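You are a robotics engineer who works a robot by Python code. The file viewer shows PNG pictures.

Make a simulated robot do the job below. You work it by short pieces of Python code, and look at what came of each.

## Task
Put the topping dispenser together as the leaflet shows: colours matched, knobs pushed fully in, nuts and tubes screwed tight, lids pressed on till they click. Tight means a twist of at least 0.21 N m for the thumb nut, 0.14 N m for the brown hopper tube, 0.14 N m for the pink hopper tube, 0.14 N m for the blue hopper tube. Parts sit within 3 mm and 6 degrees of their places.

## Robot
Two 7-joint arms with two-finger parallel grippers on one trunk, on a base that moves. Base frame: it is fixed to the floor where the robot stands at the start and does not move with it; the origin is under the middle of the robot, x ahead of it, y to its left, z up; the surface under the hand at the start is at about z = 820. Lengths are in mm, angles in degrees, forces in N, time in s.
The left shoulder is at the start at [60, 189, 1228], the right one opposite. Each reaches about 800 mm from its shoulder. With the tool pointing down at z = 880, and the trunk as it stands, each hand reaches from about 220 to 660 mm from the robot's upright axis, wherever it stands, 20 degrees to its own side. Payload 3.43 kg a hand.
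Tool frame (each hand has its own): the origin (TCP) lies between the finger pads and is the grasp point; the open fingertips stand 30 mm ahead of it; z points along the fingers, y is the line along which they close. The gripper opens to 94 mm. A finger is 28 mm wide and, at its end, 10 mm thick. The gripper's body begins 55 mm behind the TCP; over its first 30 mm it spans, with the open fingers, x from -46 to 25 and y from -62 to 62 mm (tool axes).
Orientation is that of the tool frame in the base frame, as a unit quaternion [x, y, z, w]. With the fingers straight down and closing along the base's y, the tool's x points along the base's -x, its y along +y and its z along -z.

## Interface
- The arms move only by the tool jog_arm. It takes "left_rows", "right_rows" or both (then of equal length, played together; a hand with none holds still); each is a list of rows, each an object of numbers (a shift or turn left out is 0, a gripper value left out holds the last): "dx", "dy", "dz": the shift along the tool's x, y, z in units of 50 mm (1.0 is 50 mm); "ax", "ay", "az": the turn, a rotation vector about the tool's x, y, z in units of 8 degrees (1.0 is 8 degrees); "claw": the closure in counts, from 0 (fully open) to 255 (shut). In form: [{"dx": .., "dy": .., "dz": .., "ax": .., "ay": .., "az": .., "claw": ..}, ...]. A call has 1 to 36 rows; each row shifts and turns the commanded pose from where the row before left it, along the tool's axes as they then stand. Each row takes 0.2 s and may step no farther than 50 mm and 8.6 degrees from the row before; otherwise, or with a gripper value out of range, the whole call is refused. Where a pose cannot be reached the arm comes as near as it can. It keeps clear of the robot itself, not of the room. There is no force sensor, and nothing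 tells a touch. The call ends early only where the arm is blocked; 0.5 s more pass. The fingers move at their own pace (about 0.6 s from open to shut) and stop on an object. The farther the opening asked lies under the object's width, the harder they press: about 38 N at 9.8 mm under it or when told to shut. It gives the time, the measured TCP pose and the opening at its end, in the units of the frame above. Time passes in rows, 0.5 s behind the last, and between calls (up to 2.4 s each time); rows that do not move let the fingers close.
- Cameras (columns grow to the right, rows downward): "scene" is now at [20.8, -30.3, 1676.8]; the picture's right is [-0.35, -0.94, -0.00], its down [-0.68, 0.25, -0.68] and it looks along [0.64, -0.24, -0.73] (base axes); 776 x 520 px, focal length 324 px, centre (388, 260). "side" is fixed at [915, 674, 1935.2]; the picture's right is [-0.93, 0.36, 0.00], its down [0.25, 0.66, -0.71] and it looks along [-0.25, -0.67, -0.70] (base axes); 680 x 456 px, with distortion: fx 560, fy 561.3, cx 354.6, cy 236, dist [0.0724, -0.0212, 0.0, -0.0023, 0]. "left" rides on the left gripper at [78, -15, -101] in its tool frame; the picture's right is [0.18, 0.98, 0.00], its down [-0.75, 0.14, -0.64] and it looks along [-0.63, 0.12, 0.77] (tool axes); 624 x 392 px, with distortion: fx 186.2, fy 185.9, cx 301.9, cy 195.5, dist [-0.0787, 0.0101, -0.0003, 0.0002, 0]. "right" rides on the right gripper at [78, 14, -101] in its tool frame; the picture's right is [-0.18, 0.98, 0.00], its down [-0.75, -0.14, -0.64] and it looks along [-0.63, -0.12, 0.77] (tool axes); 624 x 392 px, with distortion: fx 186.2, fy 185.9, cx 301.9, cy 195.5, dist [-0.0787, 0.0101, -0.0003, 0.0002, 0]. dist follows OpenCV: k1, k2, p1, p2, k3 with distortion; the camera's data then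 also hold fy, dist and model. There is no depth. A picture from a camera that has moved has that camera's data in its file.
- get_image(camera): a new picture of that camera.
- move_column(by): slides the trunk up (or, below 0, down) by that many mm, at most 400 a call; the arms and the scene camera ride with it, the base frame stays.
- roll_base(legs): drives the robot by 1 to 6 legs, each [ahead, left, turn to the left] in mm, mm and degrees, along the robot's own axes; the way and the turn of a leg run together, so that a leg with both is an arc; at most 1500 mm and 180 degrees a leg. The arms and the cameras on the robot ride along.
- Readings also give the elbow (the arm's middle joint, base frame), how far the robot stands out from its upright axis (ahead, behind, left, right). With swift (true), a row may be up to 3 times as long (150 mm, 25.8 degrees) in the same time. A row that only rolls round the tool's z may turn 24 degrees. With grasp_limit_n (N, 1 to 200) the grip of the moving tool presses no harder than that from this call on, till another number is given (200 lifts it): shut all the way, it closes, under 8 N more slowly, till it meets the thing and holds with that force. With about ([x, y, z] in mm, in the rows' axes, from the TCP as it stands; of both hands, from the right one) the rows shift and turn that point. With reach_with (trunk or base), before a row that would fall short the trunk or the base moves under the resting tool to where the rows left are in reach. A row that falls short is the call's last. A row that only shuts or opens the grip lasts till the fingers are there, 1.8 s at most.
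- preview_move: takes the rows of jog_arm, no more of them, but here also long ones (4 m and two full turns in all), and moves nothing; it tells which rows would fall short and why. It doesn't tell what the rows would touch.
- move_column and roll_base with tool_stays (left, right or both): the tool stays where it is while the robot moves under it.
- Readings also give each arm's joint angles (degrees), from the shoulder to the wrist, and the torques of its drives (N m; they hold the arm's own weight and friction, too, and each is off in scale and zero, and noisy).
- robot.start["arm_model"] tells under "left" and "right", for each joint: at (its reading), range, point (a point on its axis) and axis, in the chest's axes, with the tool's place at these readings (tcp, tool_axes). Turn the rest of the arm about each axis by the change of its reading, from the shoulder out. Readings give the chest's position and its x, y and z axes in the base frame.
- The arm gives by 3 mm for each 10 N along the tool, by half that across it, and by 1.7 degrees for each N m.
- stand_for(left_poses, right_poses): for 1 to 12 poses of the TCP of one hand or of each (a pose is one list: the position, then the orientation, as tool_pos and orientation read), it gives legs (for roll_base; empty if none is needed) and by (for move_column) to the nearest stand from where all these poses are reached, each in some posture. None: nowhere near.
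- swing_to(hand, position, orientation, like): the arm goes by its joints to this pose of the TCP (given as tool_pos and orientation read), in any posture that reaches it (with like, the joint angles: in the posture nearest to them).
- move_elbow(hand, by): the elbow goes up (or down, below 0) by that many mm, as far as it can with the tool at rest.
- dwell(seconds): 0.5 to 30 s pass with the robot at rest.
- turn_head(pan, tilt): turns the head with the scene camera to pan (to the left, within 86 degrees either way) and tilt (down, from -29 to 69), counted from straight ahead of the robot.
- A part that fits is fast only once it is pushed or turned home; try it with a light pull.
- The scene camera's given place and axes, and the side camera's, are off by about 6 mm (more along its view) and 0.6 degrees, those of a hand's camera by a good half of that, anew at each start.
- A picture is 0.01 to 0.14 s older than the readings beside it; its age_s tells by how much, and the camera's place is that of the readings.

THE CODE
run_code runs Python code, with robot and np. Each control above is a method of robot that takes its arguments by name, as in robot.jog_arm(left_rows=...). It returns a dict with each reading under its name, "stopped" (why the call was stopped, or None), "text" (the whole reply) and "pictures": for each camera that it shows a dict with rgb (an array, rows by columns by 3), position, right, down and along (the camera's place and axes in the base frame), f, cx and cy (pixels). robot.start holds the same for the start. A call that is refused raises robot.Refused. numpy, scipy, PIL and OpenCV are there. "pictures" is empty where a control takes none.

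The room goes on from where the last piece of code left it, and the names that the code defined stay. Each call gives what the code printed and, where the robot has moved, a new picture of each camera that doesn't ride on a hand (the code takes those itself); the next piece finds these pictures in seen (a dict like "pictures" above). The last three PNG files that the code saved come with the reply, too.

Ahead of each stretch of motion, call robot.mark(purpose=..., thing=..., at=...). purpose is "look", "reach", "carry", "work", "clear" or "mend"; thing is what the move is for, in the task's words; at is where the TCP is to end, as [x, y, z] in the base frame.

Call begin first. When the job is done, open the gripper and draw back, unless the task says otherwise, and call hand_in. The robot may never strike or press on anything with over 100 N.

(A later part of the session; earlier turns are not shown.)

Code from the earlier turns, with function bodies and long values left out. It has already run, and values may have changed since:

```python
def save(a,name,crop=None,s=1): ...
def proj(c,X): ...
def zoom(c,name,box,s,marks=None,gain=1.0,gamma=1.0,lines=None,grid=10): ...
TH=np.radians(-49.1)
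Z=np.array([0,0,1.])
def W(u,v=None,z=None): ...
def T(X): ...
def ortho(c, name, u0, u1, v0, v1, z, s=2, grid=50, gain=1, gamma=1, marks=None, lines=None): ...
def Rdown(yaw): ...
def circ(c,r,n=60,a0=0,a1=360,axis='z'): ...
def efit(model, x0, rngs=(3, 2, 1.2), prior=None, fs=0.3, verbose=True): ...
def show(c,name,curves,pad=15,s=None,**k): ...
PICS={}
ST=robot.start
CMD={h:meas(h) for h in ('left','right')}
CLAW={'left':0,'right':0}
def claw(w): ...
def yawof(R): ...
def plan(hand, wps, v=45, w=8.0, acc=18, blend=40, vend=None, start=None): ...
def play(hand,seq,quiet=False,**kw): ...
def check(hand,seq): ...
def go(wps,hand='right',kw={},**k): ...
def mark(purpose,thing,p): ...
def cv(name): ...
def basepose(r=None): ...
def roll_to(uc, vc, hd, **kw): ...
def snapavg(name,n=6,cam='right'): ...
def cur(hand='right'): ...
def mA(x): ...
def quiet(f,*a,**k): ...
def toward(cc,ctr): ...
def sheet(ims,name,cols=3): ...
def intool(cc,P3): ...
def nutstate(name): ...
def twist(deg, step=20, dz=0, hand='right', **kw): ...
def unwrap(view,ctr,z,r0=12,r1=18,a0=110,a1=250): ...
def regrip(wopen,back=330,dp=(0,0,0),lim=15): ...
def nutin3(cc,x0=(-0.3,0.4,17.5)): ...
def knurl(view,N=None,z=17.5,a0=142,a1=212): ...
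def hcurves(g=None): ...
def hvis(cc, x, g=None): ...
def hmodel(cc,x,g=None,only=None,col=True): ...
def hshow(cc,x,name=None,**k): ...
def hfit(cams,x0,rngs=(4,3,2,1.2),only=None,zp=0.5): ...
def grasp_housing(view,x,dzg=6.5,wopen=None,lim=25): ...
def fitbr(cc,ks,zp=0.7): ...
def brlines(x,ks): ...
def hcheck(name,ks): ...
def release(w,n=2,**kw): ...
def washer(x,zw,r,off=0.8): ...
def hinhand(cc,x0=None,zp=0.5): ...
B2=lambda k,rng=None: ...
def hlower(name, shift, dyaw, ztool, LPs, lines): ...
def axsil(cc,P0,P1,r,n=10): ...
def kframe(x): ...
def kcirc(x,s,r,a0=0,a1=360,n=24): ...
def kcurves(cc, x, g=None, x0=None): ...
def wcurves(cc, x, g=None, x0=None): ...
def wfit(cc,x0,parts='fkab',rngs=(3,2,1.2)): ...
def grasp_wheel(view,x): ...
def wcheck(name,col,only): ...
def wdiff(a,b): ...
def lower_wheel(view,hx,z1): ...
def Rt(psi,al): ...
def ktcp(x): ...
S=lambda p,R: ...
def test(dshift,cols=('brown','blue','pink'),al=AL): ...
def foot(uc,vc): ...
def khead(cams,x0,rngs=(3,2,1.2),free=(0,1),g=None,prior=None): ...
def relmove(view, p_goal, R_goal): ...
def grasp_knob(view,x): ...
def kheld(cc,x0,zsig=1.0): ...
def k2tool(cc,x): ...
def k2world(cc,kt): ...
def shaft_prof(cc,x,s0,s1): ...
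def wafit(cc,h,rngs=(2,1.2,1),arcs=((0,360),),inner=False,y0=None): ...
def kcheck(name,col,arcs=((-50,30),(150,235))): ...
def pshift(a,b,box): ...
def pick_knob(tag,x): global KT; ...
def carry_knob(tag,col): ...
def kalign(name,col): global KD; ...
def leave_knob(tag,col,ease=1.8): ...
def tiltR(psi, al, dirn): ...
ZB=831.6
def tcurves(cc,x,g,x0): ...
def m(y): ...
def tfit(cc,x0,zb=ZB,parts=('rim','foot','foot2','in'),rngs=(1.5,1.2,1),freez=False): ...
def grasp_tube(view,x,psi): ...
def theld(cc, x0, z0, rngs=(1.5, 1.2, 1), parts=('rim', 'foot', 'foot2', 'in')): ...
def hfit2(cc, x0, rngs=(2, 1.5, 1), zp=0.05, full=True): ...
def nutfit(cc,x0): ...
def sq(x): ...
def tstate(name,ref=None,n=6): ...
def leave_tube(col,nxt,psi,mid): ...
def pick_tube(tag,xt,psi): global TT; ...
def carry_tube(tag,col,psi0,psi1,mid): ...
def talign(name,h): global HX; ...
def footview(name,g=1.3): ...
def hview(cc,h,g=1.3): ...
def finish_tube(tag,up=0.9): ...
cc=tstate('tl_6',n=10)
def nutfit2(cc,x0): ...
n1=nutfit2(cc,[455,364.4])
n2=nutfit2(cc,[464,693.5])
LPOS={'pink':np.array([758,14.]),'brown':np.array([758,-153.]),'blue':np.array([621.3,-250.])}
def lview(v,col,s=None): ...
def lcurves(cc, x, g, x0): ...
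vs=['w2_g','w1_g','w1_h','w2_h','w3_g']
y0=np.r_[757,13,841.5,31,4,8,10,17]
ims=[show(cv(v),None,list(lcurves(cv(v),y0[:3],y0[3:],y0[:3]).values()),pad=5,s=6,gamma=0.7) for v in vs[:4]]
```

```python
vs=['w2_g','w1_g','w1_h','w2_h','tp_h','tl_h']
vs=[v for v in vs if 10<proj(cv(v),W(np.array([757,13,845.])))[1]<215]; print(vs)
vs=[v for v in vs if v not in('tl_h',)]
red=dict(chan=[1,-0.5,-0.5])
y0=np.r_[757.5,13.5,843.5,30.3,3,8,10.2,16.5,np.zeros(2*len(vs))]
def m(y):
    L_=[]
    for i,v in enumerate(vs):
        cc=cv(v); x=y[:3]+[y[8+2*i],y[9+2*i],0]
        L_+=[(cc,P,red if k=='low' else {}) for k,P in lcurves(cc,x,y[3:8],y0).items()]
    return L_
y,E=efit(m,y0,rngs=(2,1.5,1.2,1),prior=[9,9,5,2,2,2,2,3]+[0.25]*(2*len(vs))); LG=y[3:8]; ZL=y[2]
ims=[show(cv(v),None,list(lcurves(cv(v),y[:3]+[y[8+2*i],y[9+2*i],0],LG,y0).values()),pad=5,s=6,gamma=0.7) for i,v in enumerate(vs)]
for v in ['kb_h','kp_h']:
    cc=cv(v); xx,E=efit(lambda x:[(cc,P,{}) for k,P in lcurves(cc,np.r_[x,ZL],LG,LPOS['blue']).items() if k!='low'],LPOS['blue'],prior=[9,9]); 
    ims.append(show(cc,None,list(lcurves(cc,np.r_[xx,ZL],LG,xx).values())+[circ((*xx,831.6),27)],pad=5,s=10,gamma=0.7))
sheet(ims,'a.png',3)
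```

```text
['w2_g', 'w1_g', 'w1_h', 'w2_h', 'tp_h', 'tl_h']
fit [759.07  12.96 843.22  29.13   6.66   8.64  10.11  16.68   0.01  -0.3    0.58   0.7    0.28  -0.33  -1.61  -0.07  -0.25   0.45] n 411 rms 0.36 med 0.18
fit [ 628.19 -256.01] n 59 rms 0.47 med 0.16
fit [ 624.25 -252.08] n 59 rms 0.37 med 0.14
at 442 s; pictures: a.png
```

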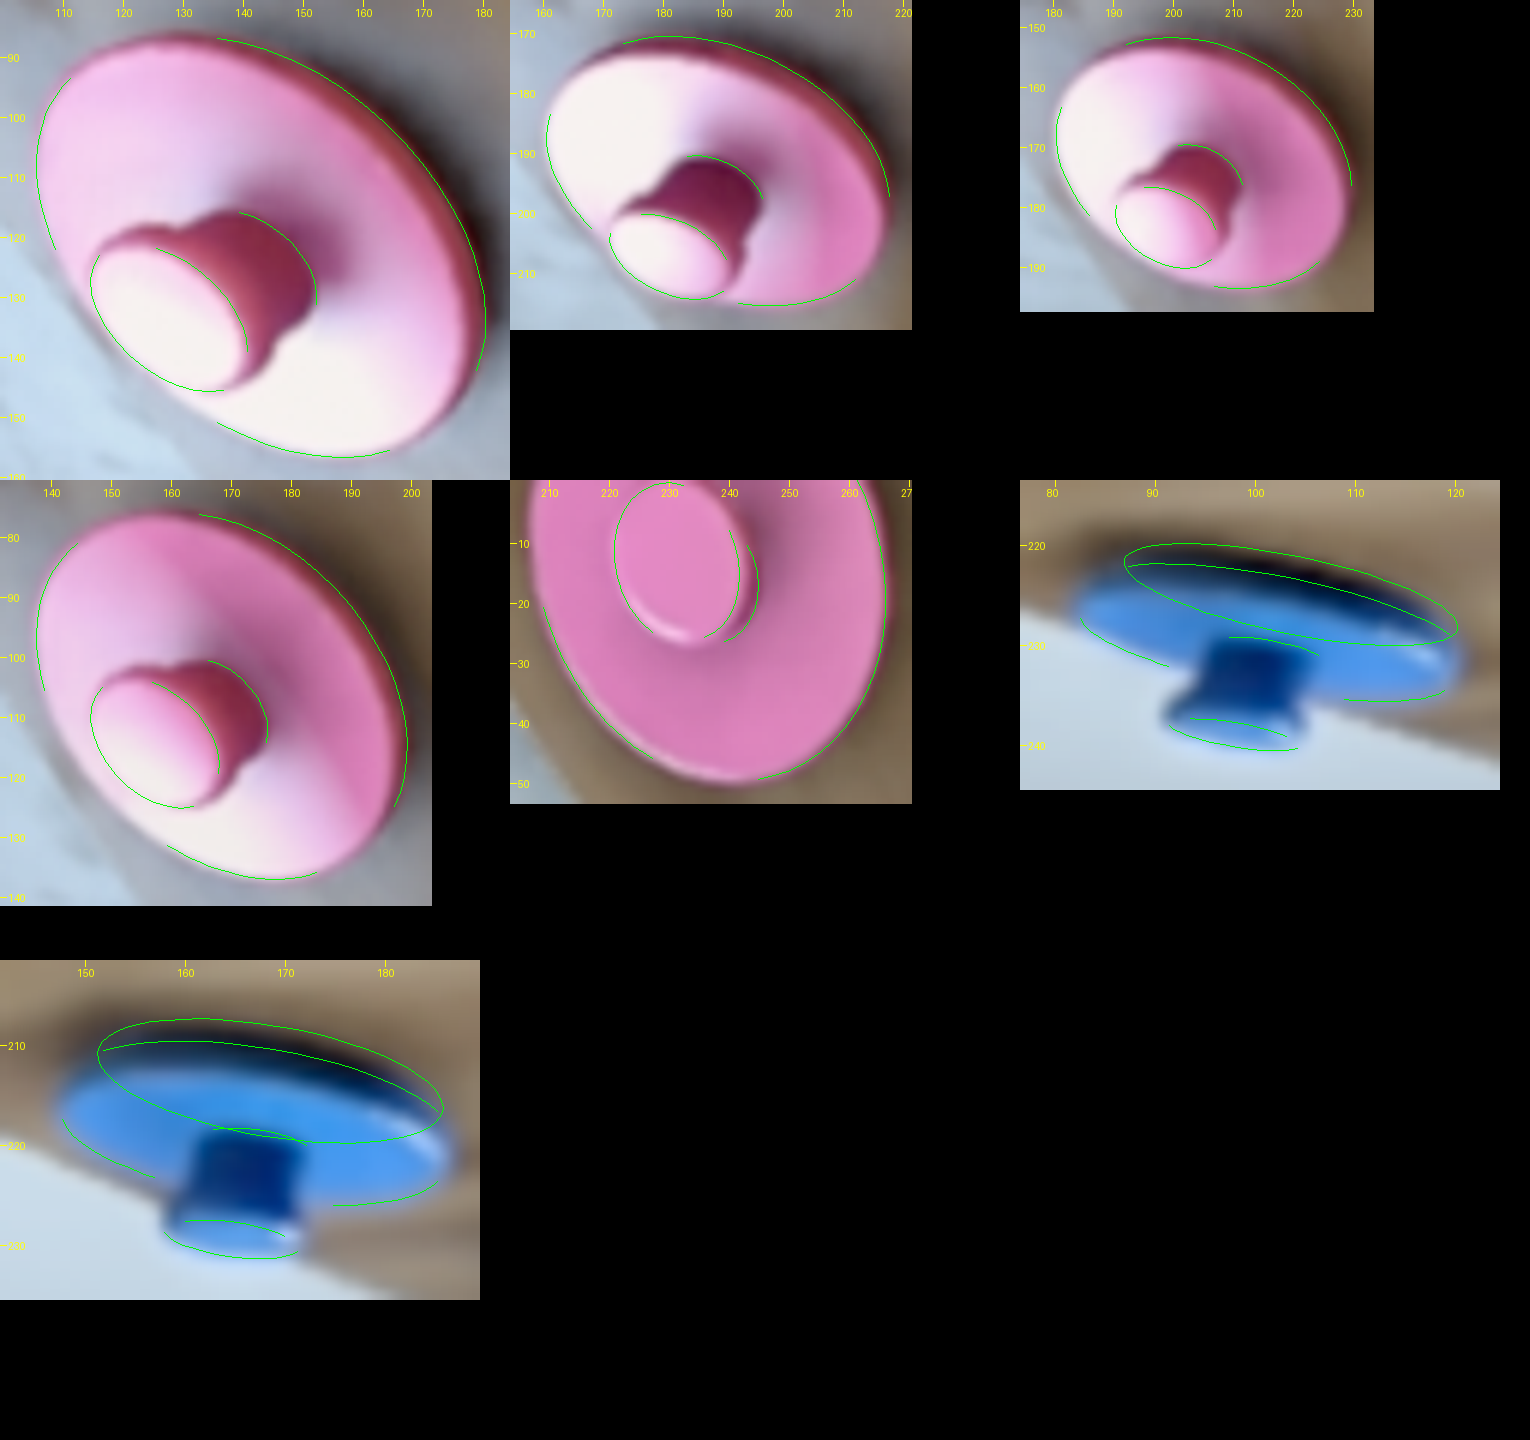

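```python
LPOS['pink']=np.array([758.8,13.0]); LPOS['blue']=np.array([622,-250.5]); LG=np.array([29.4,5.5,8.4,10.1,16.6]); ZL=843.4
p0=cur(); mark('clear','blue hopper tube',p0+[0,0,55]); release(76)
u,v_=LPOS['pink']; mark('reach','pink lid',(u,v_,875))
seq=plan('right',[(p0+[0,0,60],None,76),((600,260,1110),-22,55),((u-14,v_+16,960),-20,42),((u,v_+2,912),-20,42)],vend=10,blend=[12,60,35])
t=check('right',seq+[(W(np.array([u,v_+2,873])),Rdown(-20),claw(40))]); print(len(seq),t)
if 'every' in t: play('right',seq)
def lfit(cc,x0,z=None,parts=('far','far2','low','cap'),rngs=(3,2,1.2,1),zs=0.02):
    x0=np.r_[x0[:2],ZL if z is None else z]
    y,E=efit(lambda x:[(cc,P,{}) for k,P in lcurves(cc,x,LG,x0).items() if k in parts],x0,rngs=rngs,prior=[9,9,zs]); return y
snapavg('lp_h',8); cc=cv('lp_h'); print(T(cc['tool'][0]))
xl=lfit(cc,LPOS['pink']); lfit(cc,xl,zs=5); lfit(cc,xl,parts=('cap','capn'))
sd=snapavg('tl_dones',6,'side')
sheet([show(cc,None,list(lcurves(cc,xl,LG,xl).values()),pad=8,gamma=0.7,s=9),zoom(sd,None,(260,250,400,450),4,gamma=0.7)],'a.png')
```

```text
18 every row is in reach
t 447.1 right tcp [761.4   10.55 911.3 ] yaw -19.71 err [ 2.6  -4.45 -0.7 ] roterr [-0.17  0.19  0.29] w 43.4 stop None
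   q [94.7, 87.3, 11.7, 36.4, -0.3, 44.6, 5.4] tau [-0.15, -16.74, -9.36, -4.66, 0.01, -0.03, 0.06]
[761.81  10.88 911.26]
fit [760.72  12.63 843.39] n 60 rms 0.37 med 0.30
fit [761.5   12.09 841.54] n 60 rms 0.35 med 0.15
fit [759.76  13.68 843.4 ] n 25 rms 0.57 med 0.23
at 447 s; pictures: scene, side, a.png
```

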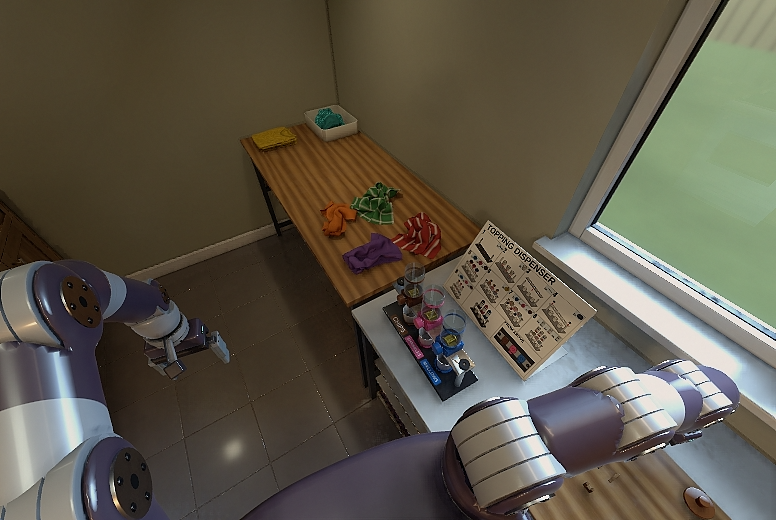

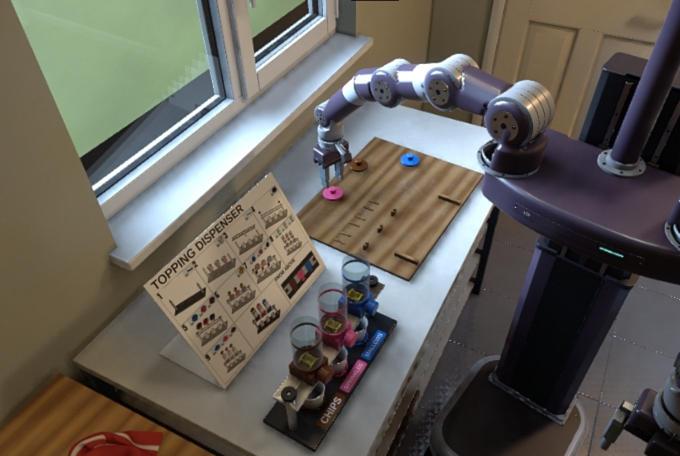

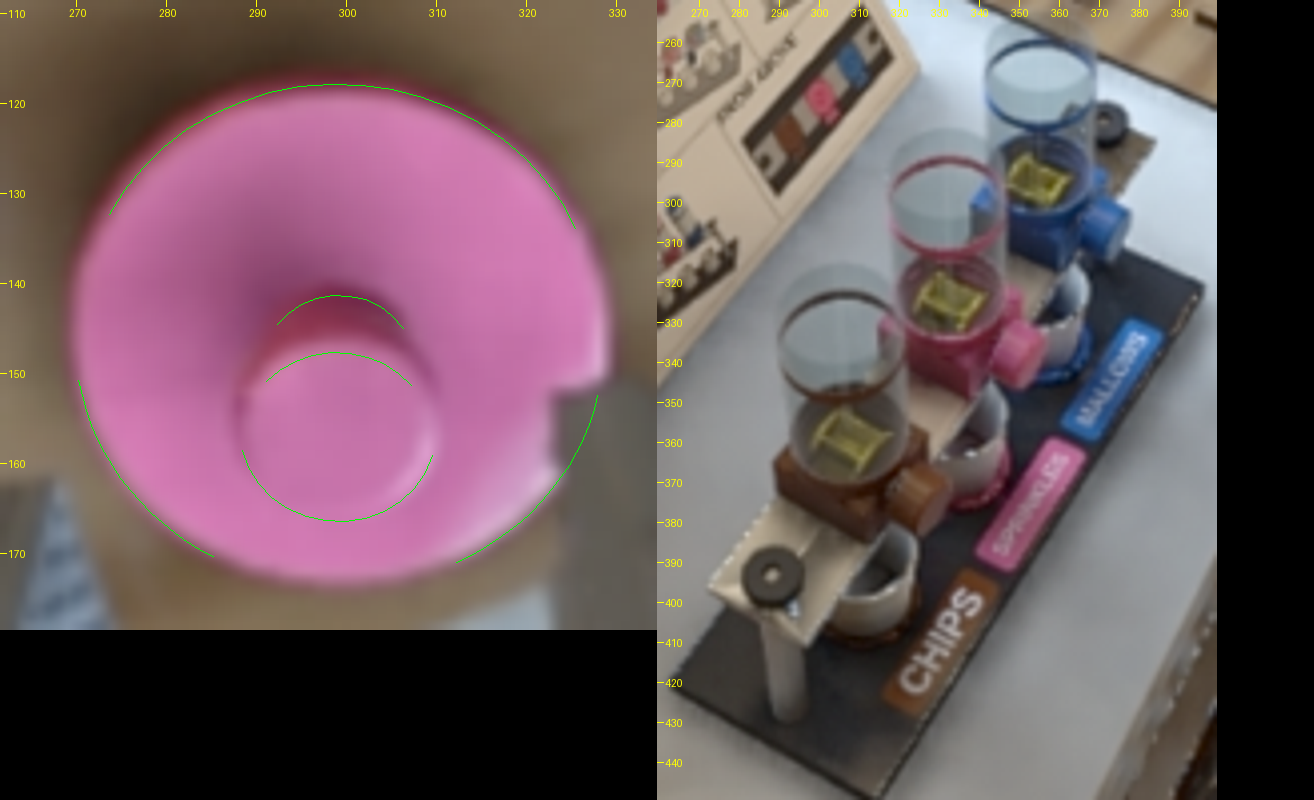

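```python
def ltop(cc,x0,z=None,R0=29.0,arcs=((-85,-5),(-5,85),(125,235)),rngs=(2.5,1.5,1.2),Rs=0.02,zs=0.02):
    z=ZL if z is None else z; an=toward(cc,x0)
    cs=lambda y:[circ((y[0],y[1],y[2]),y[3],int((b-a)/5),an+a,an+b) for a,b in arcs]
    y,E=efit(lambda y:[(cc,P,{}) for P in cs(y)],np.r_[x0[:2],z,R0],rngs=rngs,prior=[9,9,zs,Rs]); return y,cs(y)
y,cs=ltop(cc,xl,Rs=3)
for v,p_ in [('tl_h',[752,-157]),('tb_h',[622,-250])]:
    ltop(cv(v),p_,Rs=3,arcs=((0,180),(180,360)),rngs=(5,3,2,1.2))
show(cc,'a.png',cs+[lcurves(cc,y,LG,y)[k] for k in ('cap','capn','stem')],pad=8,gamma=0.7,s=9)
```

```text
fit [759.96  13.09 843.4   29.58] n 60 rms 0.18 med 0.10
fit [ 753.24 -150.79  843.4    29.11] n 42 rms 0.76 med 0.64
fit [ 622.65 -250.04  843.4    29.81] n 76 rms 0.14 med 0.10
at 447 s; pictures: a.png
```

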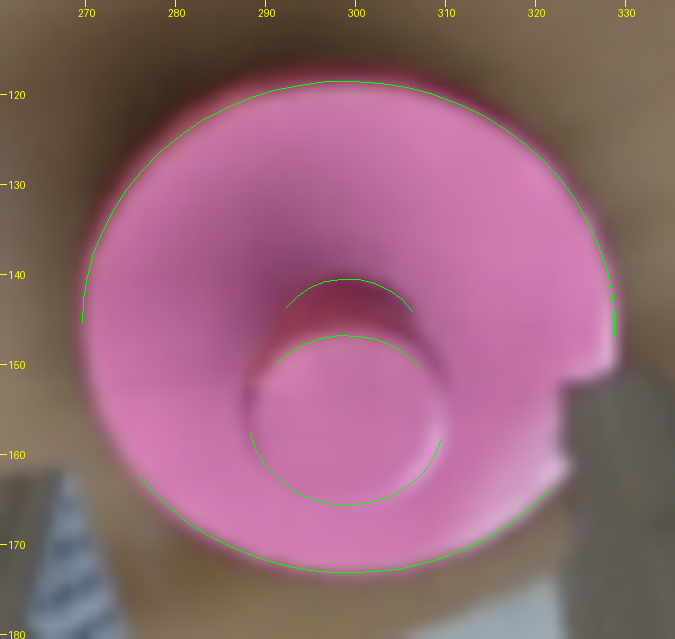

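```python
RL=29.6
def pick_lid(tag,y,psi):
    global LT
    p,R=relmove(tag+'_h',[y[0],y[1],875.0],Rdown(psi)); p0=cur()
    seq=plan('right',[(np.r_[p[:2],p0[2]-16],R,36),(p,R,34)],blend=6,vend=5,v=18)
    print(check('right',seq))
    play('right',seq+[(seq[-1][0],seq[-1][1],255)],grasp_limit_n=25)
    snapavg(tag+'_g',8); cc=cv(tag+'_g'); p,R=cc['tool']
    arcs=((-62,0),(0,50),(95,112),(-112,-95))
    yy,cs=ltop(cc,y,R0=RL,arcs=LARC,zs=0.5); LT=(W(yy[:3])-p)@R; print(T(p),LT)
    return show(cc,None,cs+[lcurves(cc,yy,LG,yy)[k] for k in ('cap','capn','stem')],pad=10,gamma=0.7,s=7)
LARC=((-72,0),(0,72))
pick_lid('lp',y,-20).save('a.png')
```

```text
every row is in reach
t 450.1 right tcp [759.4   14.81 876.  ] yaw -20.12 err [ 2.45 -2.4   0.26] roterr [0.06 0.51 0.1 ] w 20.0 stop None
   q [94.6, 97.3, 7.3, 29.5, 0.2, 46.0, 5.5] tau [-0.1, -16.45, -8.56, -4.21, -0.09, -0.1, 0.04]
fit [759.18  14.73 844.17  29.6 ] n 29 rms 0.53 med 0.15
[759.04  14.09 875.46] [-0.09  0.58 31.29]
at 450 s; pictures: scene, side, a.png
```

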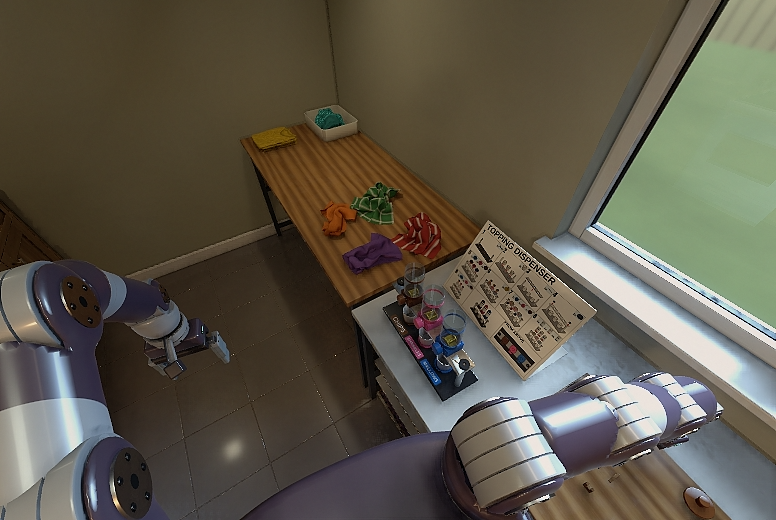

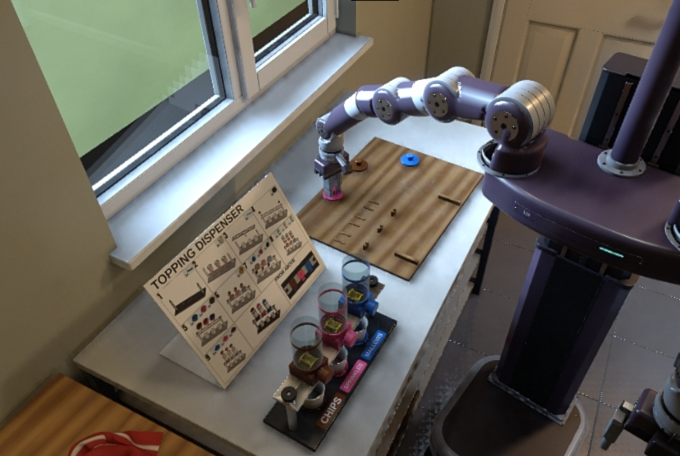

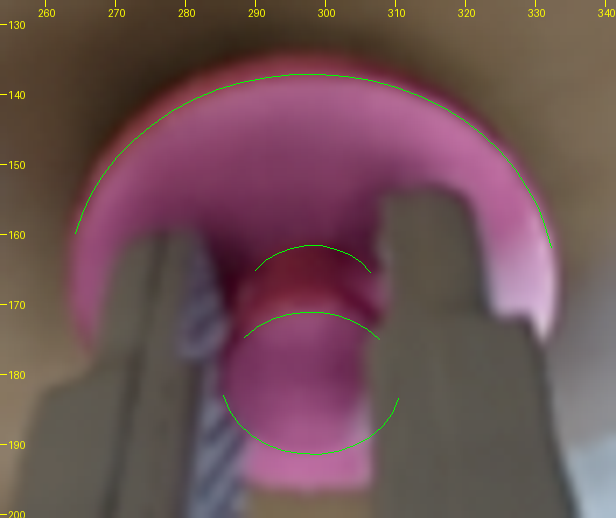

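```python
TQ={'pink':np.array([459.6,528.8]),'blue':np.array([458.5,435.3]),'brown':np.array([461.3,624.7])}
def carry_lid(tag,col,psi0,psi1,mid,pre):
    q=TQ[col]; mark('carry',col+' lid',(q[0],q[1],1122)); p0=cur()
    tgt=np.array([q[0]-1.0,q[1]+1.2,1140.5])
    seq=plan('right',[(p0+[-4,2,70],psi0),(mid,(psi0+psi1)/2),(tgt+pre,psi1),(tgt,psi1)],vend=7,blend=[40,60,14])
    t=check('right',seq); print(len(seq),t)
    if 'every' not in t: return False
    play('right',seq); return True
if carry_lid('lp','pink',-20,0,(610,300,1135),[22,-16,18]):
    snapavg('lp_1',10); cc=cv('lp_1'); l_=intool(cc,LT); print(l_)
    q=TQ['pink']; an=toward(cc,q)
    show(cc,'a.png',[circ((*q,1089.1),28.3,30,an-80,an+80),circ((*q,979.1),29.4,30,an-80,an+80),circ(l_,RL,30,an-75,an+75)],pad=14,gamma=0.7,s=9); save(cc,'b.png',s=2)
```

```text
21 every row is in reach
t 455.3 right tcp [ 458.54  527.98 1140.3 ] yaw -0.08 err [-0.06 -2.02 -0.2 ] roterr [-0.25  0.27 -0.08] w 20.0 stop None
   q [18.6, 30.3, 27.9, 81.5, 0.1, 40.6, 61.5] tau [-0.18, -13.3, -9.29, -4.45, -0.09, -0.06, 0.08]
[ 459.55  527.9  1109.13]
at 455 s; pictures: scene, side, a.png, b.png
```

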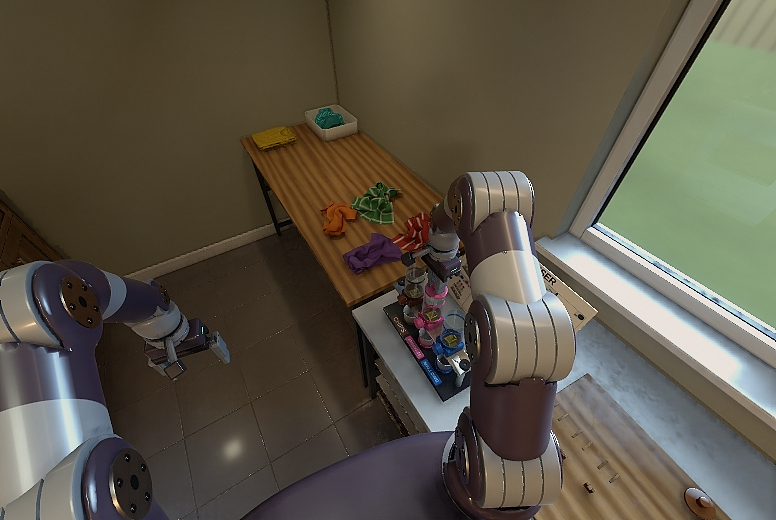

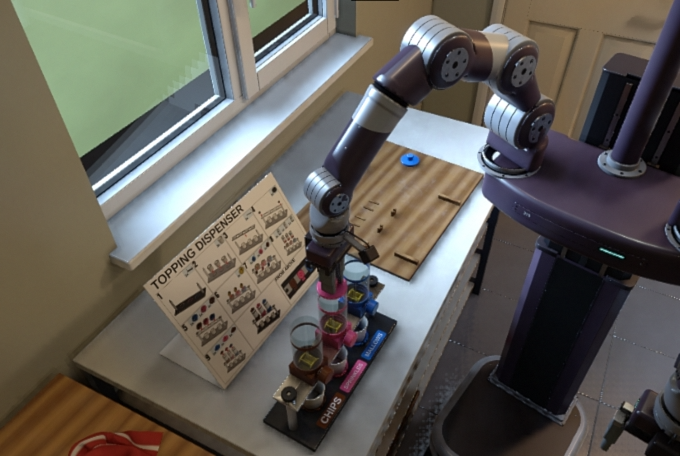

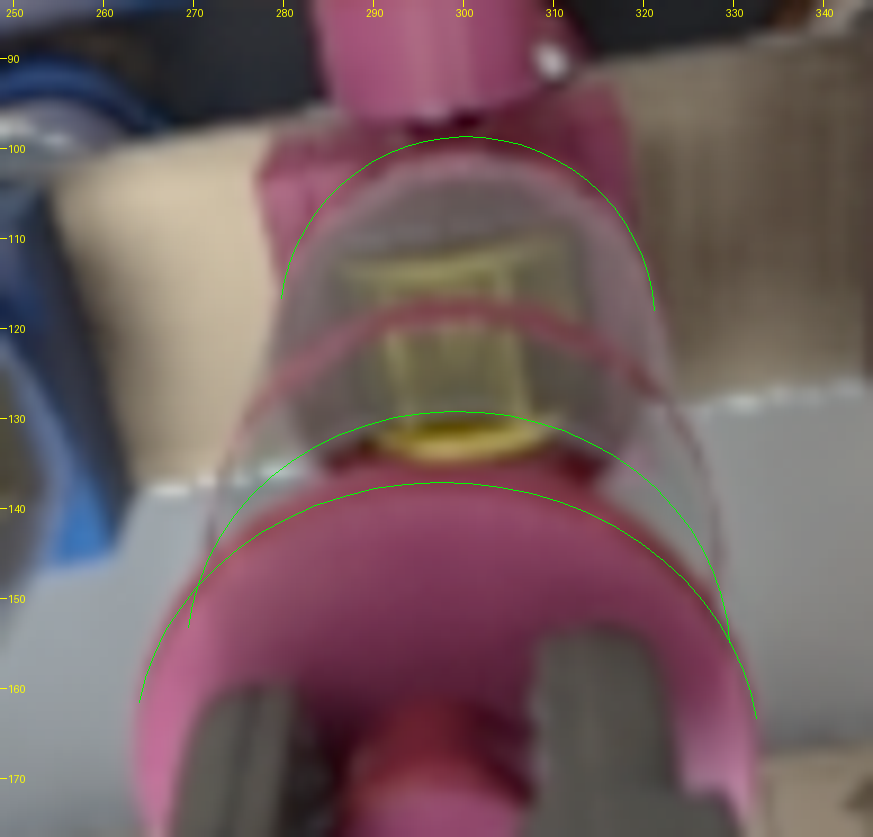

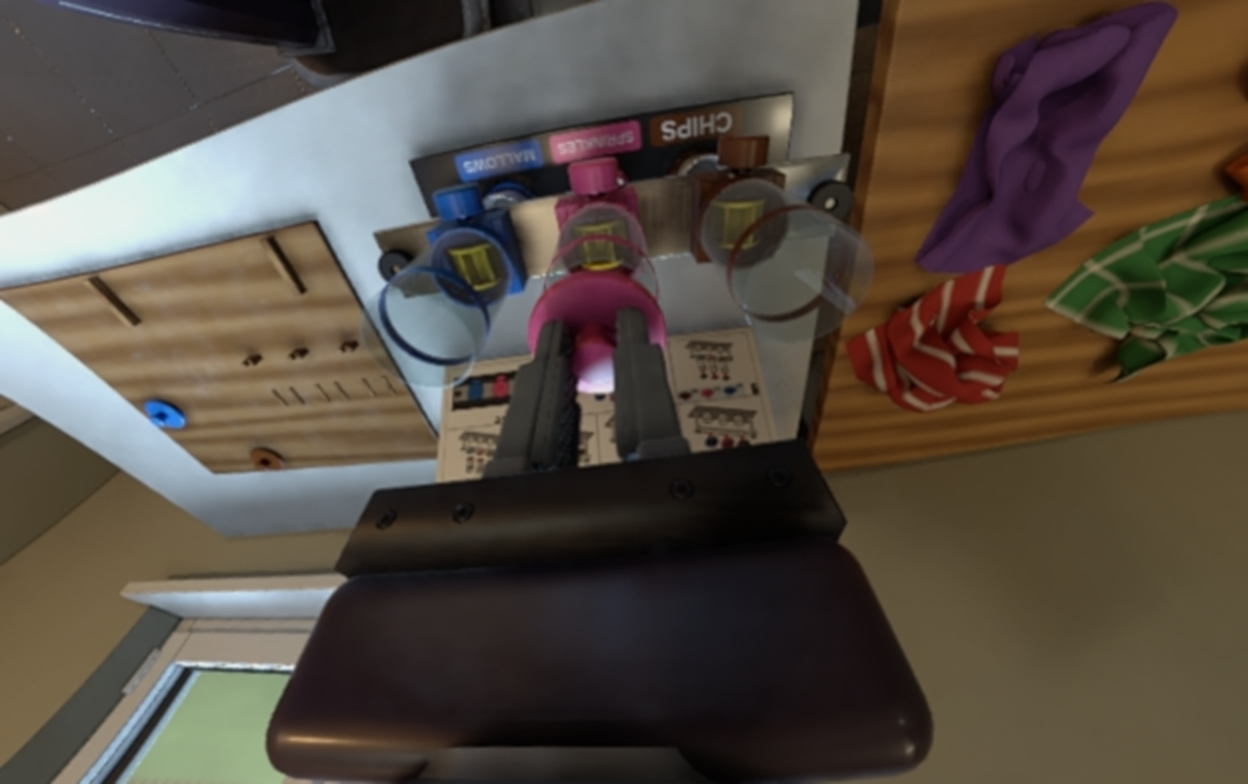

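```python
CH={'pink':dict(mode='ridge',pol=1,chan=[1,-1,0],thr=2),'blue':dict(mode='ridge',pol=1,chan=[-1,0,1],thr=2),'brown':dict(mode='ridge',pol=1,chan=[1,0,-1],thr=2)}
def bandfit(cc,q,col,zb,hb,fixq=False,rngs=(2.5,1.5,1.2),half=72):
    an=toward(cc,q); cs=lambda y:circ((y[0],y[1],zb+y[2]),29.5,36,an-half,an+half)
    y,E=efit(lambda y:[(cc,cs(y),CH[col])],np.r_[q[:2],hb],rngs=rngs,prior=[0.02,0.02,9] if fixq else [9,9,0.02]); return y,cs(y)
for v,col,q in [('tb_h','brown',[735.14,-250.73]),('tp_h','pink',[761.49,144.77]),('tl_h','blue',[742.65,-73.22])]:
    y_,_=bandfit(cv(v),q,col,ZB,80,True); bandfit(cv(v),q,col,ZB,y_[2])
HB=80.5
```

```text
fit [ 735.14 -250.73   85.33] n 29 rms 0.41 med 0.18
fit [ 735.19 -250.76   85.33] n 30 rms 0.44 med 0.17
fit [761.49 144.77  83.99] n 39 rms 0.12 med 0.10
fit [761.47 144.77  83.99] n 39 rms 0.11 med 0.10
fit [742.66 -73.22  86.04] n 39 rms 0.28 med 0.11
fit [742.78 -73.27  86.04] n 39 rms 0.24 med 0.20
at 455 s; pictures: none, as the robot has not moved
```

```python
HBc={'pink':84.3,'blue':85.7,'brown':85.2}
def lalign(name,col):
    cc=cv(name); l_=intool(cc,LT); q=TQ[col]
    yb,cb=bandfit(cc,q,col,979.2,HBc[col]); an=toward(cc,q)
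    y2,E=efit(lambda y:[(cc,circ((y[0],y[1],979.2+12.4),29.4,20,an-55,an+55),{})],yb[:2],rngs=(1.2,1),prior=[9,9])
    yy,cs=ltop(cc,l_,z=l_[2],R0=RL,arcs=LARC,rngs=(1.5,1.2))
    print('lid',l_,'now',yy[:2],'band',yb[:2],'foot',y2,'d',yb[:2]-l_[:2])
    return yb[:2]-l_[:2],l_,ortho(cc,None,405,485,q[1]-42,q[1]+42,1089.2,s=9,grid=10,gain=1.7,gamma=0.9,marks=np.r_[circ((*yb[:2],0),27.3,37),circ((*yb[:2],0),29.3,37)])
d,l_,im=lalign('lp_1','pink'); im.save('a.png')
```

```text
fit [459.41 529.08  84.3 ] n 39 rms 0.16 med 0.10
fit [459.24 529.28] n 21 rms 0.24 med 0.18
fit [ 457.93  528.29 1109.13   29.59] n 29 rms 0.43 med 0.30
lid [ 459.55  527.9  1109.13] now [457.93 528.29] band [459.41 529.08] foot [459.24 529.28] d [-0.14  1.17]
at 455 s; pictures: a.png
```

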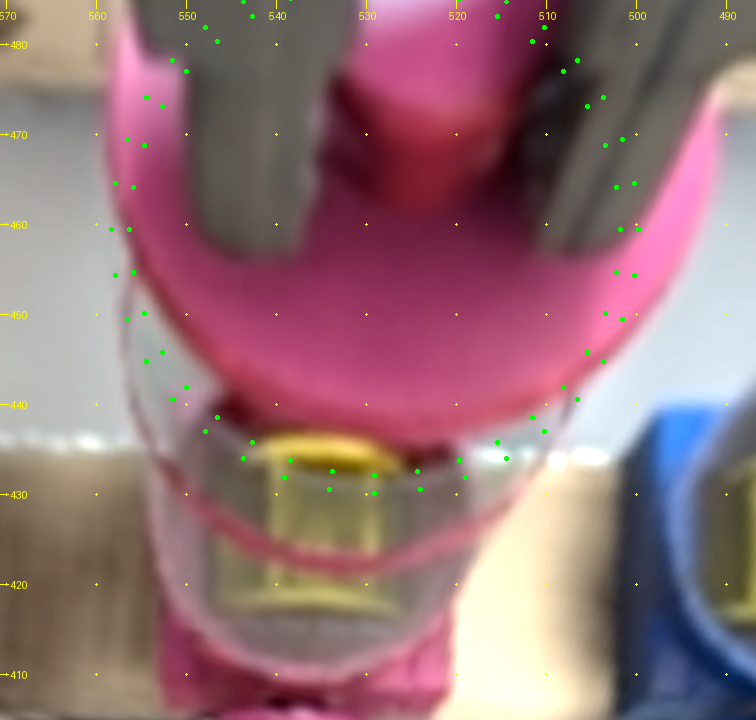

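```python
def lstate(name,n=6):
    snapavg(name,n); cc=cv(name); l_=intool(cc,LT); tq=ST['right_joint torques']
    print(name,'cmd z %.1f'%cur()[2],'plate',l_,'tau',tq,'w',ST['right_gripper_width']); return cc
sd=snapavg('lp_1s',6,'side')
p0=cur(); go([(p0+[d[0],d[1],-4],None),(p0+[d[0],d[1],-11],None)],v=3,acc=3,blend=1.5,vend=1.5)
cc=lstate('lp_2'); sd=snapavg('lp_2s',6,'side'); print('housing',pshift('lp_1s','lp_2s',(322,330,358,350)))
sheet([zoom(cc,None,(255,90,345,200),6,gamma=0.7),zoom(sd,None,(300,265,370,355),7,gamma=0.7)],'a.png')
```

```text
t 456.8 right tcp [ 459.05  527.8  1129.4 ] yaw -0.08 err [ 0.59 -3.37 -0.1 ] roterr [-0.25  0.27 -0.08] w 20.0 stop None
   q [18.5, 31.7, 28.3, 80.8, 0.1, 39.4, 61.6] tau [-0.23, -13.77, -9.57, -4.34, -0.03, 0.01, 0.04]
lp_2 cmd z 1129.5 plate [ 459.64  528.46 1097.46] tau [-0.23, -13.77, -9.57, -4.34, -0.03, 0.01, 0.04] w 20.0
housing (array([ 0.01, -0.06], dtype=float32), 0.99)
at 457 s; pictures: scene, side, a.png
```

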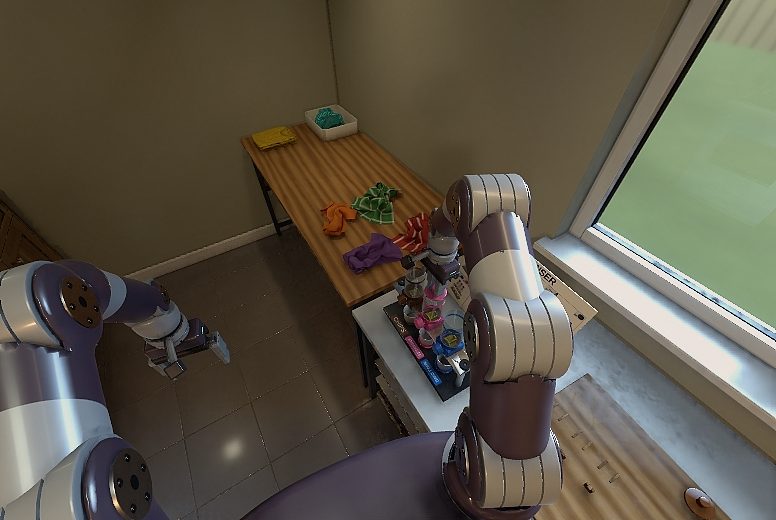

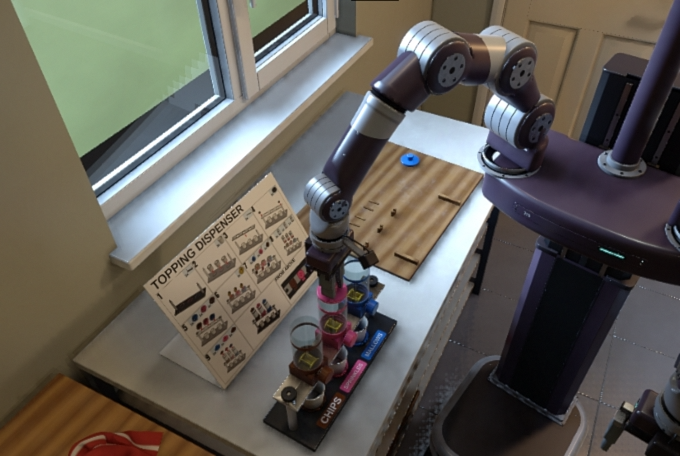

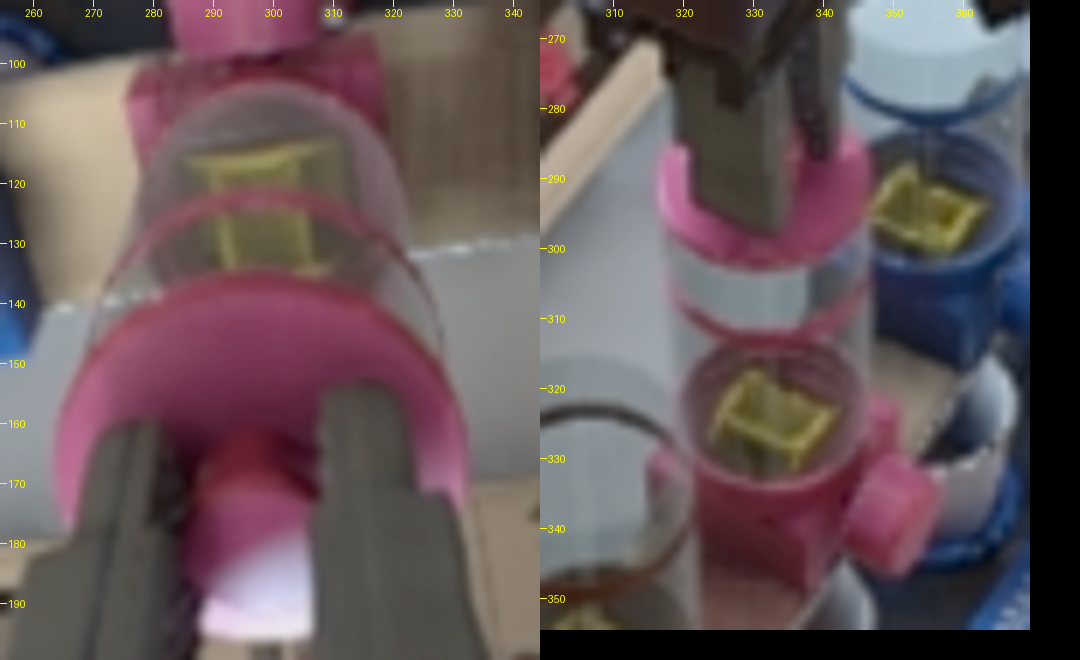

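```python
mark('work','pink lid',(459.5,529,1124))
def press(tag,steps,lever,tau0,fmax=24):
    out=[]
    for i,s in enumerate(steps):
        p,R=CMD['right']; n=max(1,int(np.ceil(s/1.5)))
        play('right',[(p-Z*s*(k+1)/n,R,CLAW['right']) for k in range(n)],quiet=True)
        nm='%s_p%d'%(tag,i); snapavg(nm,4); cc=cv(nm); l_=intool(cc,LT); tq=ST['right_joint torques']; F=(tq[1]-tau0)/lever
        print(nm,'cmd z %.1f'%cur()[2],'plate',l_,'F %.1f'%F,'tau',tq,'w',ST['right_gripper_width']); out.append(nm)
        if F>fmax: break
    return out
ns=press('lp',[3,2,2,2,2],0.437,-13.7,fmax=18)
sheet([zoom(PICS[n],None,(258,95,340,200),4,gamma=0.7) for n in ['lp_2']+ns],'a.png')
```

```text
lp_p0 cmd z 1126.5 plate [ 460.09  528.85 1095.43] F 1.7 tau [-0.25, -12.96, -8.61, -4.23, 0.0, -0.21, 0.03] w 20.0
lp_p1 cmd z 1124.5 plate [ 460.04  528.97 1095.05] F 6.7 tau [-0.97, -10.77, -7.88, -3.77, 0.03, -0.06, 0.08] w 20.0
lp_p2 cmd z 1122.5 plate [ 460.19  528.94 1094.9 ] F 10.8 tau [0.36, -8.98, -6.4, -3.0, -0.18, -0.25, 0.07] w 20.0
lp_p3 cmd z 1120.5 plate [ 459.56  529.42 1094.55] F 12.7 tau [-0.61, -8.16, -5.47, -2.65, 0.03, -0.25, 0.1] w 20.0
lp_p4 cmd z 1118.5 plate [ 459.62  529.46 1094.57] F 16.4 tau [-0.63, -6.52, -4.35, -1.96, -0.04, -0.31, 0.11] w 20.0
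at 460 s; pictures: scene, side, a.png
```

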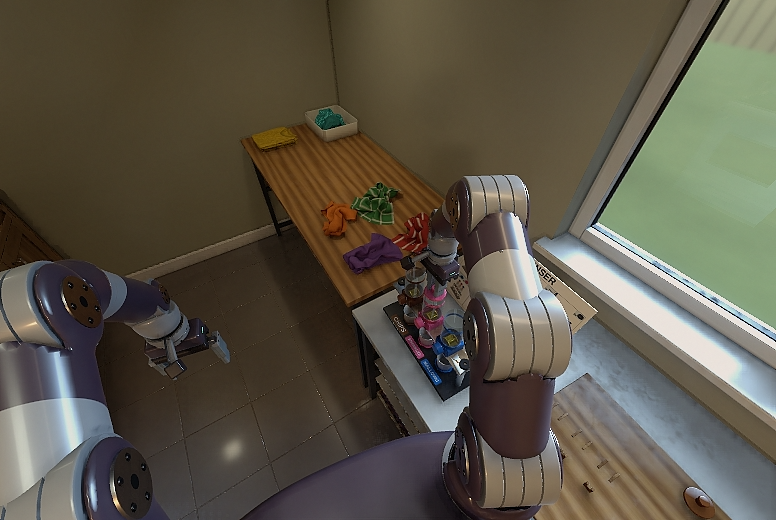

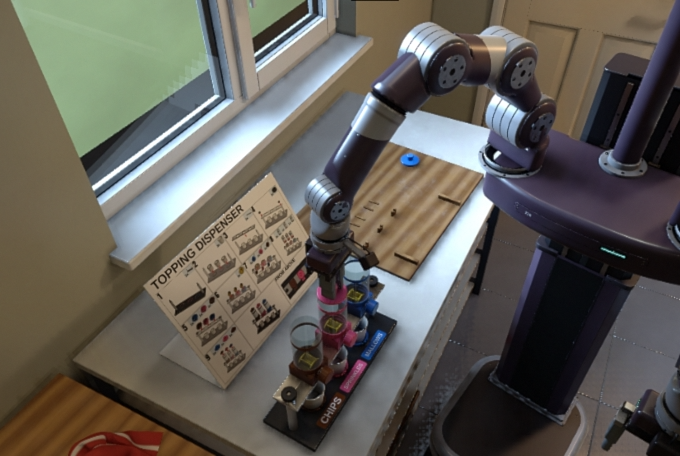

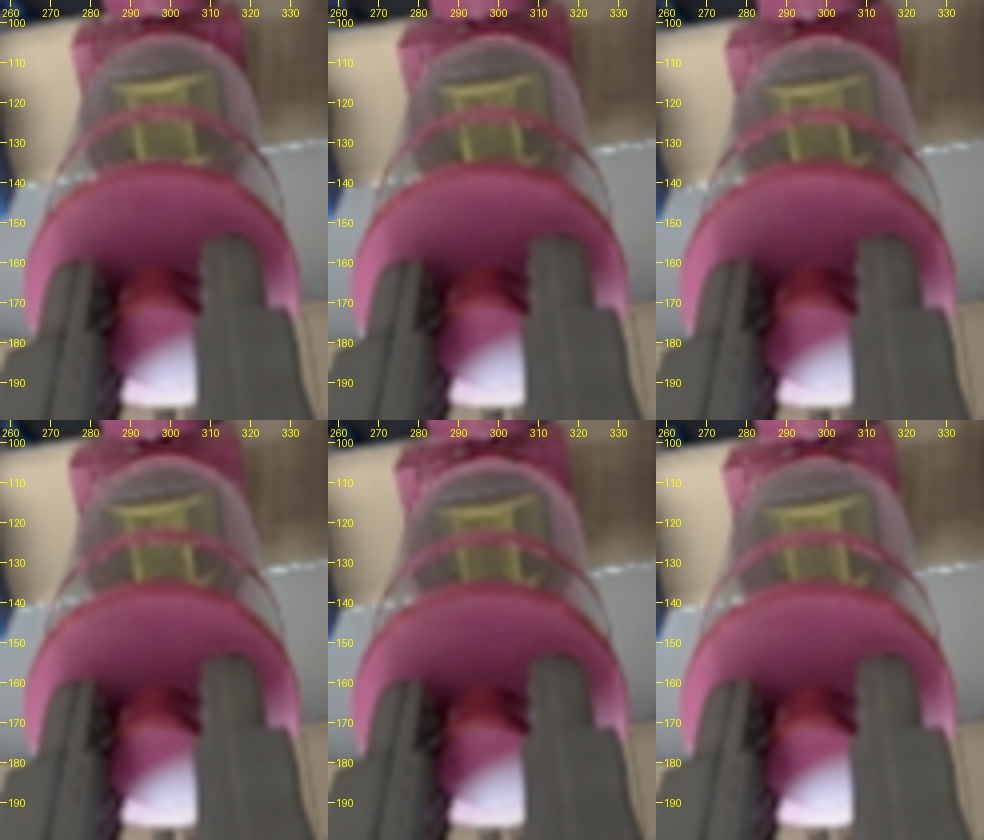

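```python
def relpose(a,b,mask,zplane):
    # camera shift between two hand pictures from dense alignment on known heights
    pass
def sink(names,cols):
    for nm in names:
        cc=cv(nm); r=[]
        for col in cols:
            q=TQ[col]; an=toward(cc,q)
            y,E=quiet(efit,lambda y:[(cc,circ((y[0],y[1],979.2+HBc[col]),29.0,60,0,354),CH[col])],q,rngs=(3,2,1.2),prior=[9,9]); r.append(y)
        p=T(cc['tool'][0]); D=np.linalg.norm(r[0]-r[1]); zc=T(cc['position'])[2]
        print(nm,'tool z read %.2f'%p[2],'span %.2f'%D,'tool z seen %.2f'%(p[2]+(zc-1064.5)*(np.linalg.norm(TQ[cols[0]]-TQ[cols[1]])/D-1)))
sink(['lp_1','lp_2']+ns,['blue','brown'])
```

```text
lp_1 tool z read 1140.43 span 188.52 tool z seen 1141.29
lp_2 tool z read 1128.75 span 188.24 tool z seen 1129.82
lp_p0 tool z read 1126.72 span 188.40 tool z seen 1127.63
lp_p1 tool z read 1126.35 span 188.04 tool z seen 1127.57
lp_p2 tool z read 1126.20 span 187.74 tool z seen 1127.69
lp_p3 tool z read 1125.84 span 188.89 tool z seen 1126.31
lp_p4 tool z read 1125.87 span 188.62 tool z seen 1126.57
at 460 s; pictures: none, as the robot has not moved
```

```python
sd=snapavg('lp_3s',6,'side')
p0=cur(); go([(np.r_[p0[:2],1128.3],None)],v=3,acc=3,vend=1.5)
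cc=lstate('lp_4'); sd=snapavg('lp_4s',6,'side'); print('housing',pshift('lp_3s','lp_4s',(322,330,358,350)),'in hand',pshift(ns[-1],'lp_4',(284,108,314,133)),pshift(ns[0],'lp_4',(284,108,314,133)),pshift('lp_2','lp_4',(284,108,314,133)))
sink(['lp_4'],['blue','brown'])
sheet([zoom(PICS[n],None,(300,265,370,355),7,gamma=0.7) for n in ('lp_3s','lp_4s')],'a.png')
```

```text
t 461.1 right tcp [ 459.15  528.38 1127.8 ] yaw 0.07 err [ 0.69 -2.8  -0.5 ] roterr [0.01 0.26 0.07] w 20.0 stop None
   q [18.5, 31.5, 28.6, 81.1, 0.3, 38.8, 61.4] tau [-0.03, -13.93, -9.43, -4.15, -0.15, 0.09, 0.12]
lp_4 cmd z 1128.3 plate [ 458.59  529.1  1096.49] tau [-0.03, -13.93, -9.43, -4.15, -0.15, 0.09, 0.12] w 20.0
housing (array([-0.13, -0.37], dtype=float32), 0.953) in hand (array([ 0.11, -0.07], dtype=float32), 0.95) (array([-0.51,  0.49], dtype=float32), 0.757) (array([-0.59,  0.95], dtype=float32), 0.923)
lp_4 tool z read 1127.79 span 188.49 tool z seen 1128.61
at 461 s; pictures: scene, side, a.png
```

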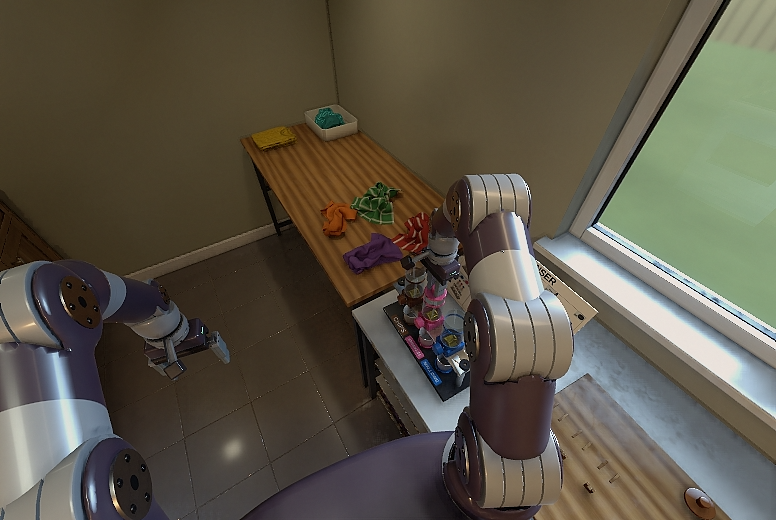

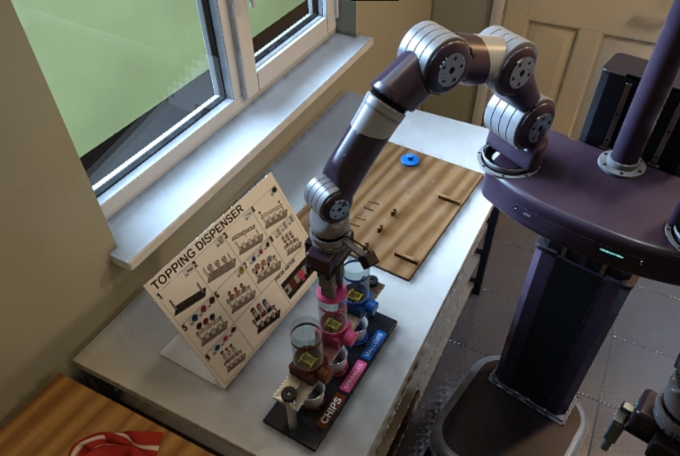

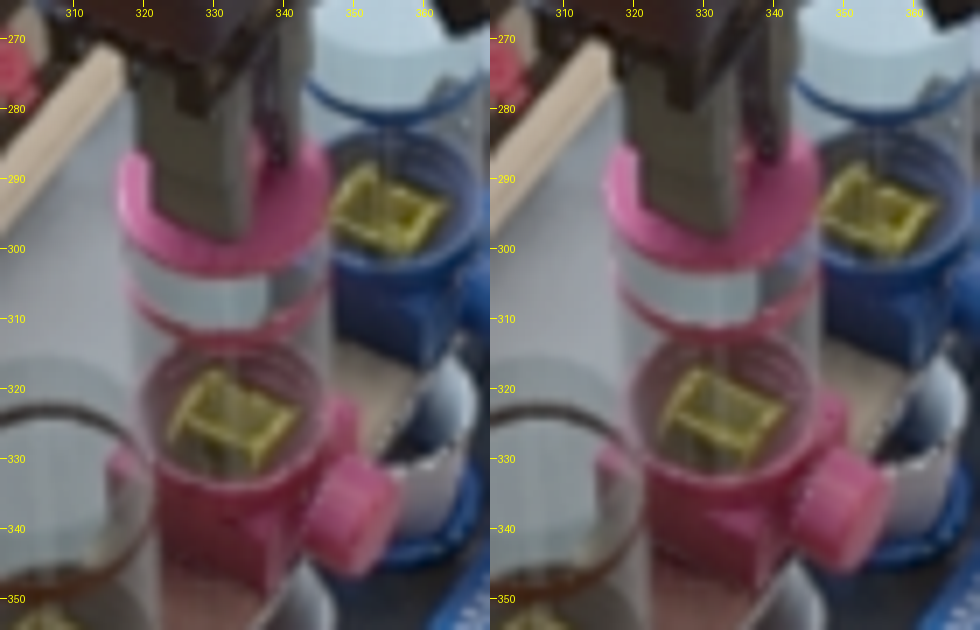

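```python
def leave_lid(col,zdown):
    p0=cur(); R=CMD['right'][1]; mark('clear',col+' lid',np.r_[p0[:2],1165])
    p1=np.r_[p0[:2],zdown]
    seq=plan('right',[(p1,None)],v=2,acc=2)+[(W(p1),R,claw(40))]*2
    play('right',seq,quiet=True)
    go([(np.r_[p0[:2],1165],None,42)],v=25,acc=12)
def roll_keep(du,dv,tag):
    snapavg(tag+'_a',6); cc=cv(tag+'_a'); eb=CMD['right'][0]-cc['tool'][0]; ey=yawof(CMD['right'][1])-yawof(cc['tool'][1])
    pb,hb=basepose(); pb=T(pb); roll_to(pb[0]+du,pb[1]+dv,hb-np.degrees(TH))
    snapavg(tag+'_b',6); p,R=cv(tag+'_b')['tool']; CMD['right']=(p+eb,Rdown(yawof(R)+ey)); print(T(p),T(eb),yawof(R))
leave_lid('pink',1125.5)
LPOS['blue']=np.array([622.6,-250.0]); u,v_=LPOS['blue']; mark('reach','blue lid',(u,v_,875))
roll_keep(0,-140,'mv1')
seq=plan('right',[((540,200,1130),-10,42),((u-10,v_+40,975),-20,42),((u-1,v_+2.5,912),-20,42)],vend=10,blend=[70,40])
t=check('right',seq+[(W(np.array([u,v_+2,873])),Rdown(-20),claw(40))]); print(len(seq),t)
if 'every' in t: play('right',seq)
snapavg('ll_h',8); cc=cv('ll_h'); print(T(cc['tool'][0]))
y,cs=ltop(cc,LPOS['blue'],R0=RL,Rs=3,rngs=(5,3,2,1.2))
sheet([show(cc,None,cs+[lcurves(cc,y,LG,y)[k] for k in ('cap','capn','stem')],pad=8,gamma=0.7,s=7),ortho(cv('mv1_a'),None,400,500,385,680,979,s=3.5,grid=10,gain=1.5,gamma=0.8)],'a.png',1)
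```

```text
t 463.5 right tcp [ 460.81  528.92 1164.  ] yaw 0.07 err [ 2.35 -2.25 -1.  ] roterr [0.01 0.26 0.07] w 41.5 stop None
   q [18.7, 27.9, 26.5, 82.1, 0.2, 43.5, 61.3] tau [-0.28, -12.33, -9.45, -4.89, -0.05, -0.04, 0.07]
leg [-137.96  -23.83    0.  ] base [ 52.79 -26.42   0.  ] 80.2 None
t 465.3 right tcp [ 460.72  385.85 1167.2 ] yaw -0.08 err [ 7.32 -1.4   2.2 ] roterr [ 0.06  0.15 -0.08] w 41.5 stop None
   q [18.6, 27.8, 26.5, 82.1, 0.2, 43.6, 61.4] tau [-0.81, -12.44, -9.58, -4.76, -0.08, -0.09, 0.1]
[ 460.77  386.07 1166.77] [-2.38  2.72  0.79] -0.036178269339012144
20 every row is in reach
t 470.2 right tcp [ 623.3  -250.45  909.7 ] yaw -19.71 err [ 1.7  -2.95 -2.3 ] roterr [0.11 0.03 0.29] w 41.5 stop None
   q [114.6, 67.6, 29.6, 57.3, 0.3, 25.5, -14.9] tau [-0.72, -15.56, -8.0, -3.19, -0.04, -0.13, 0.1]
[ 623.81 -249.73  909.52]
fit [ 623.52 -250.11  843.4    29.72] n 60 rms 0.11 med 0.10
at 470 s; pictures: scene, side, a.png
```

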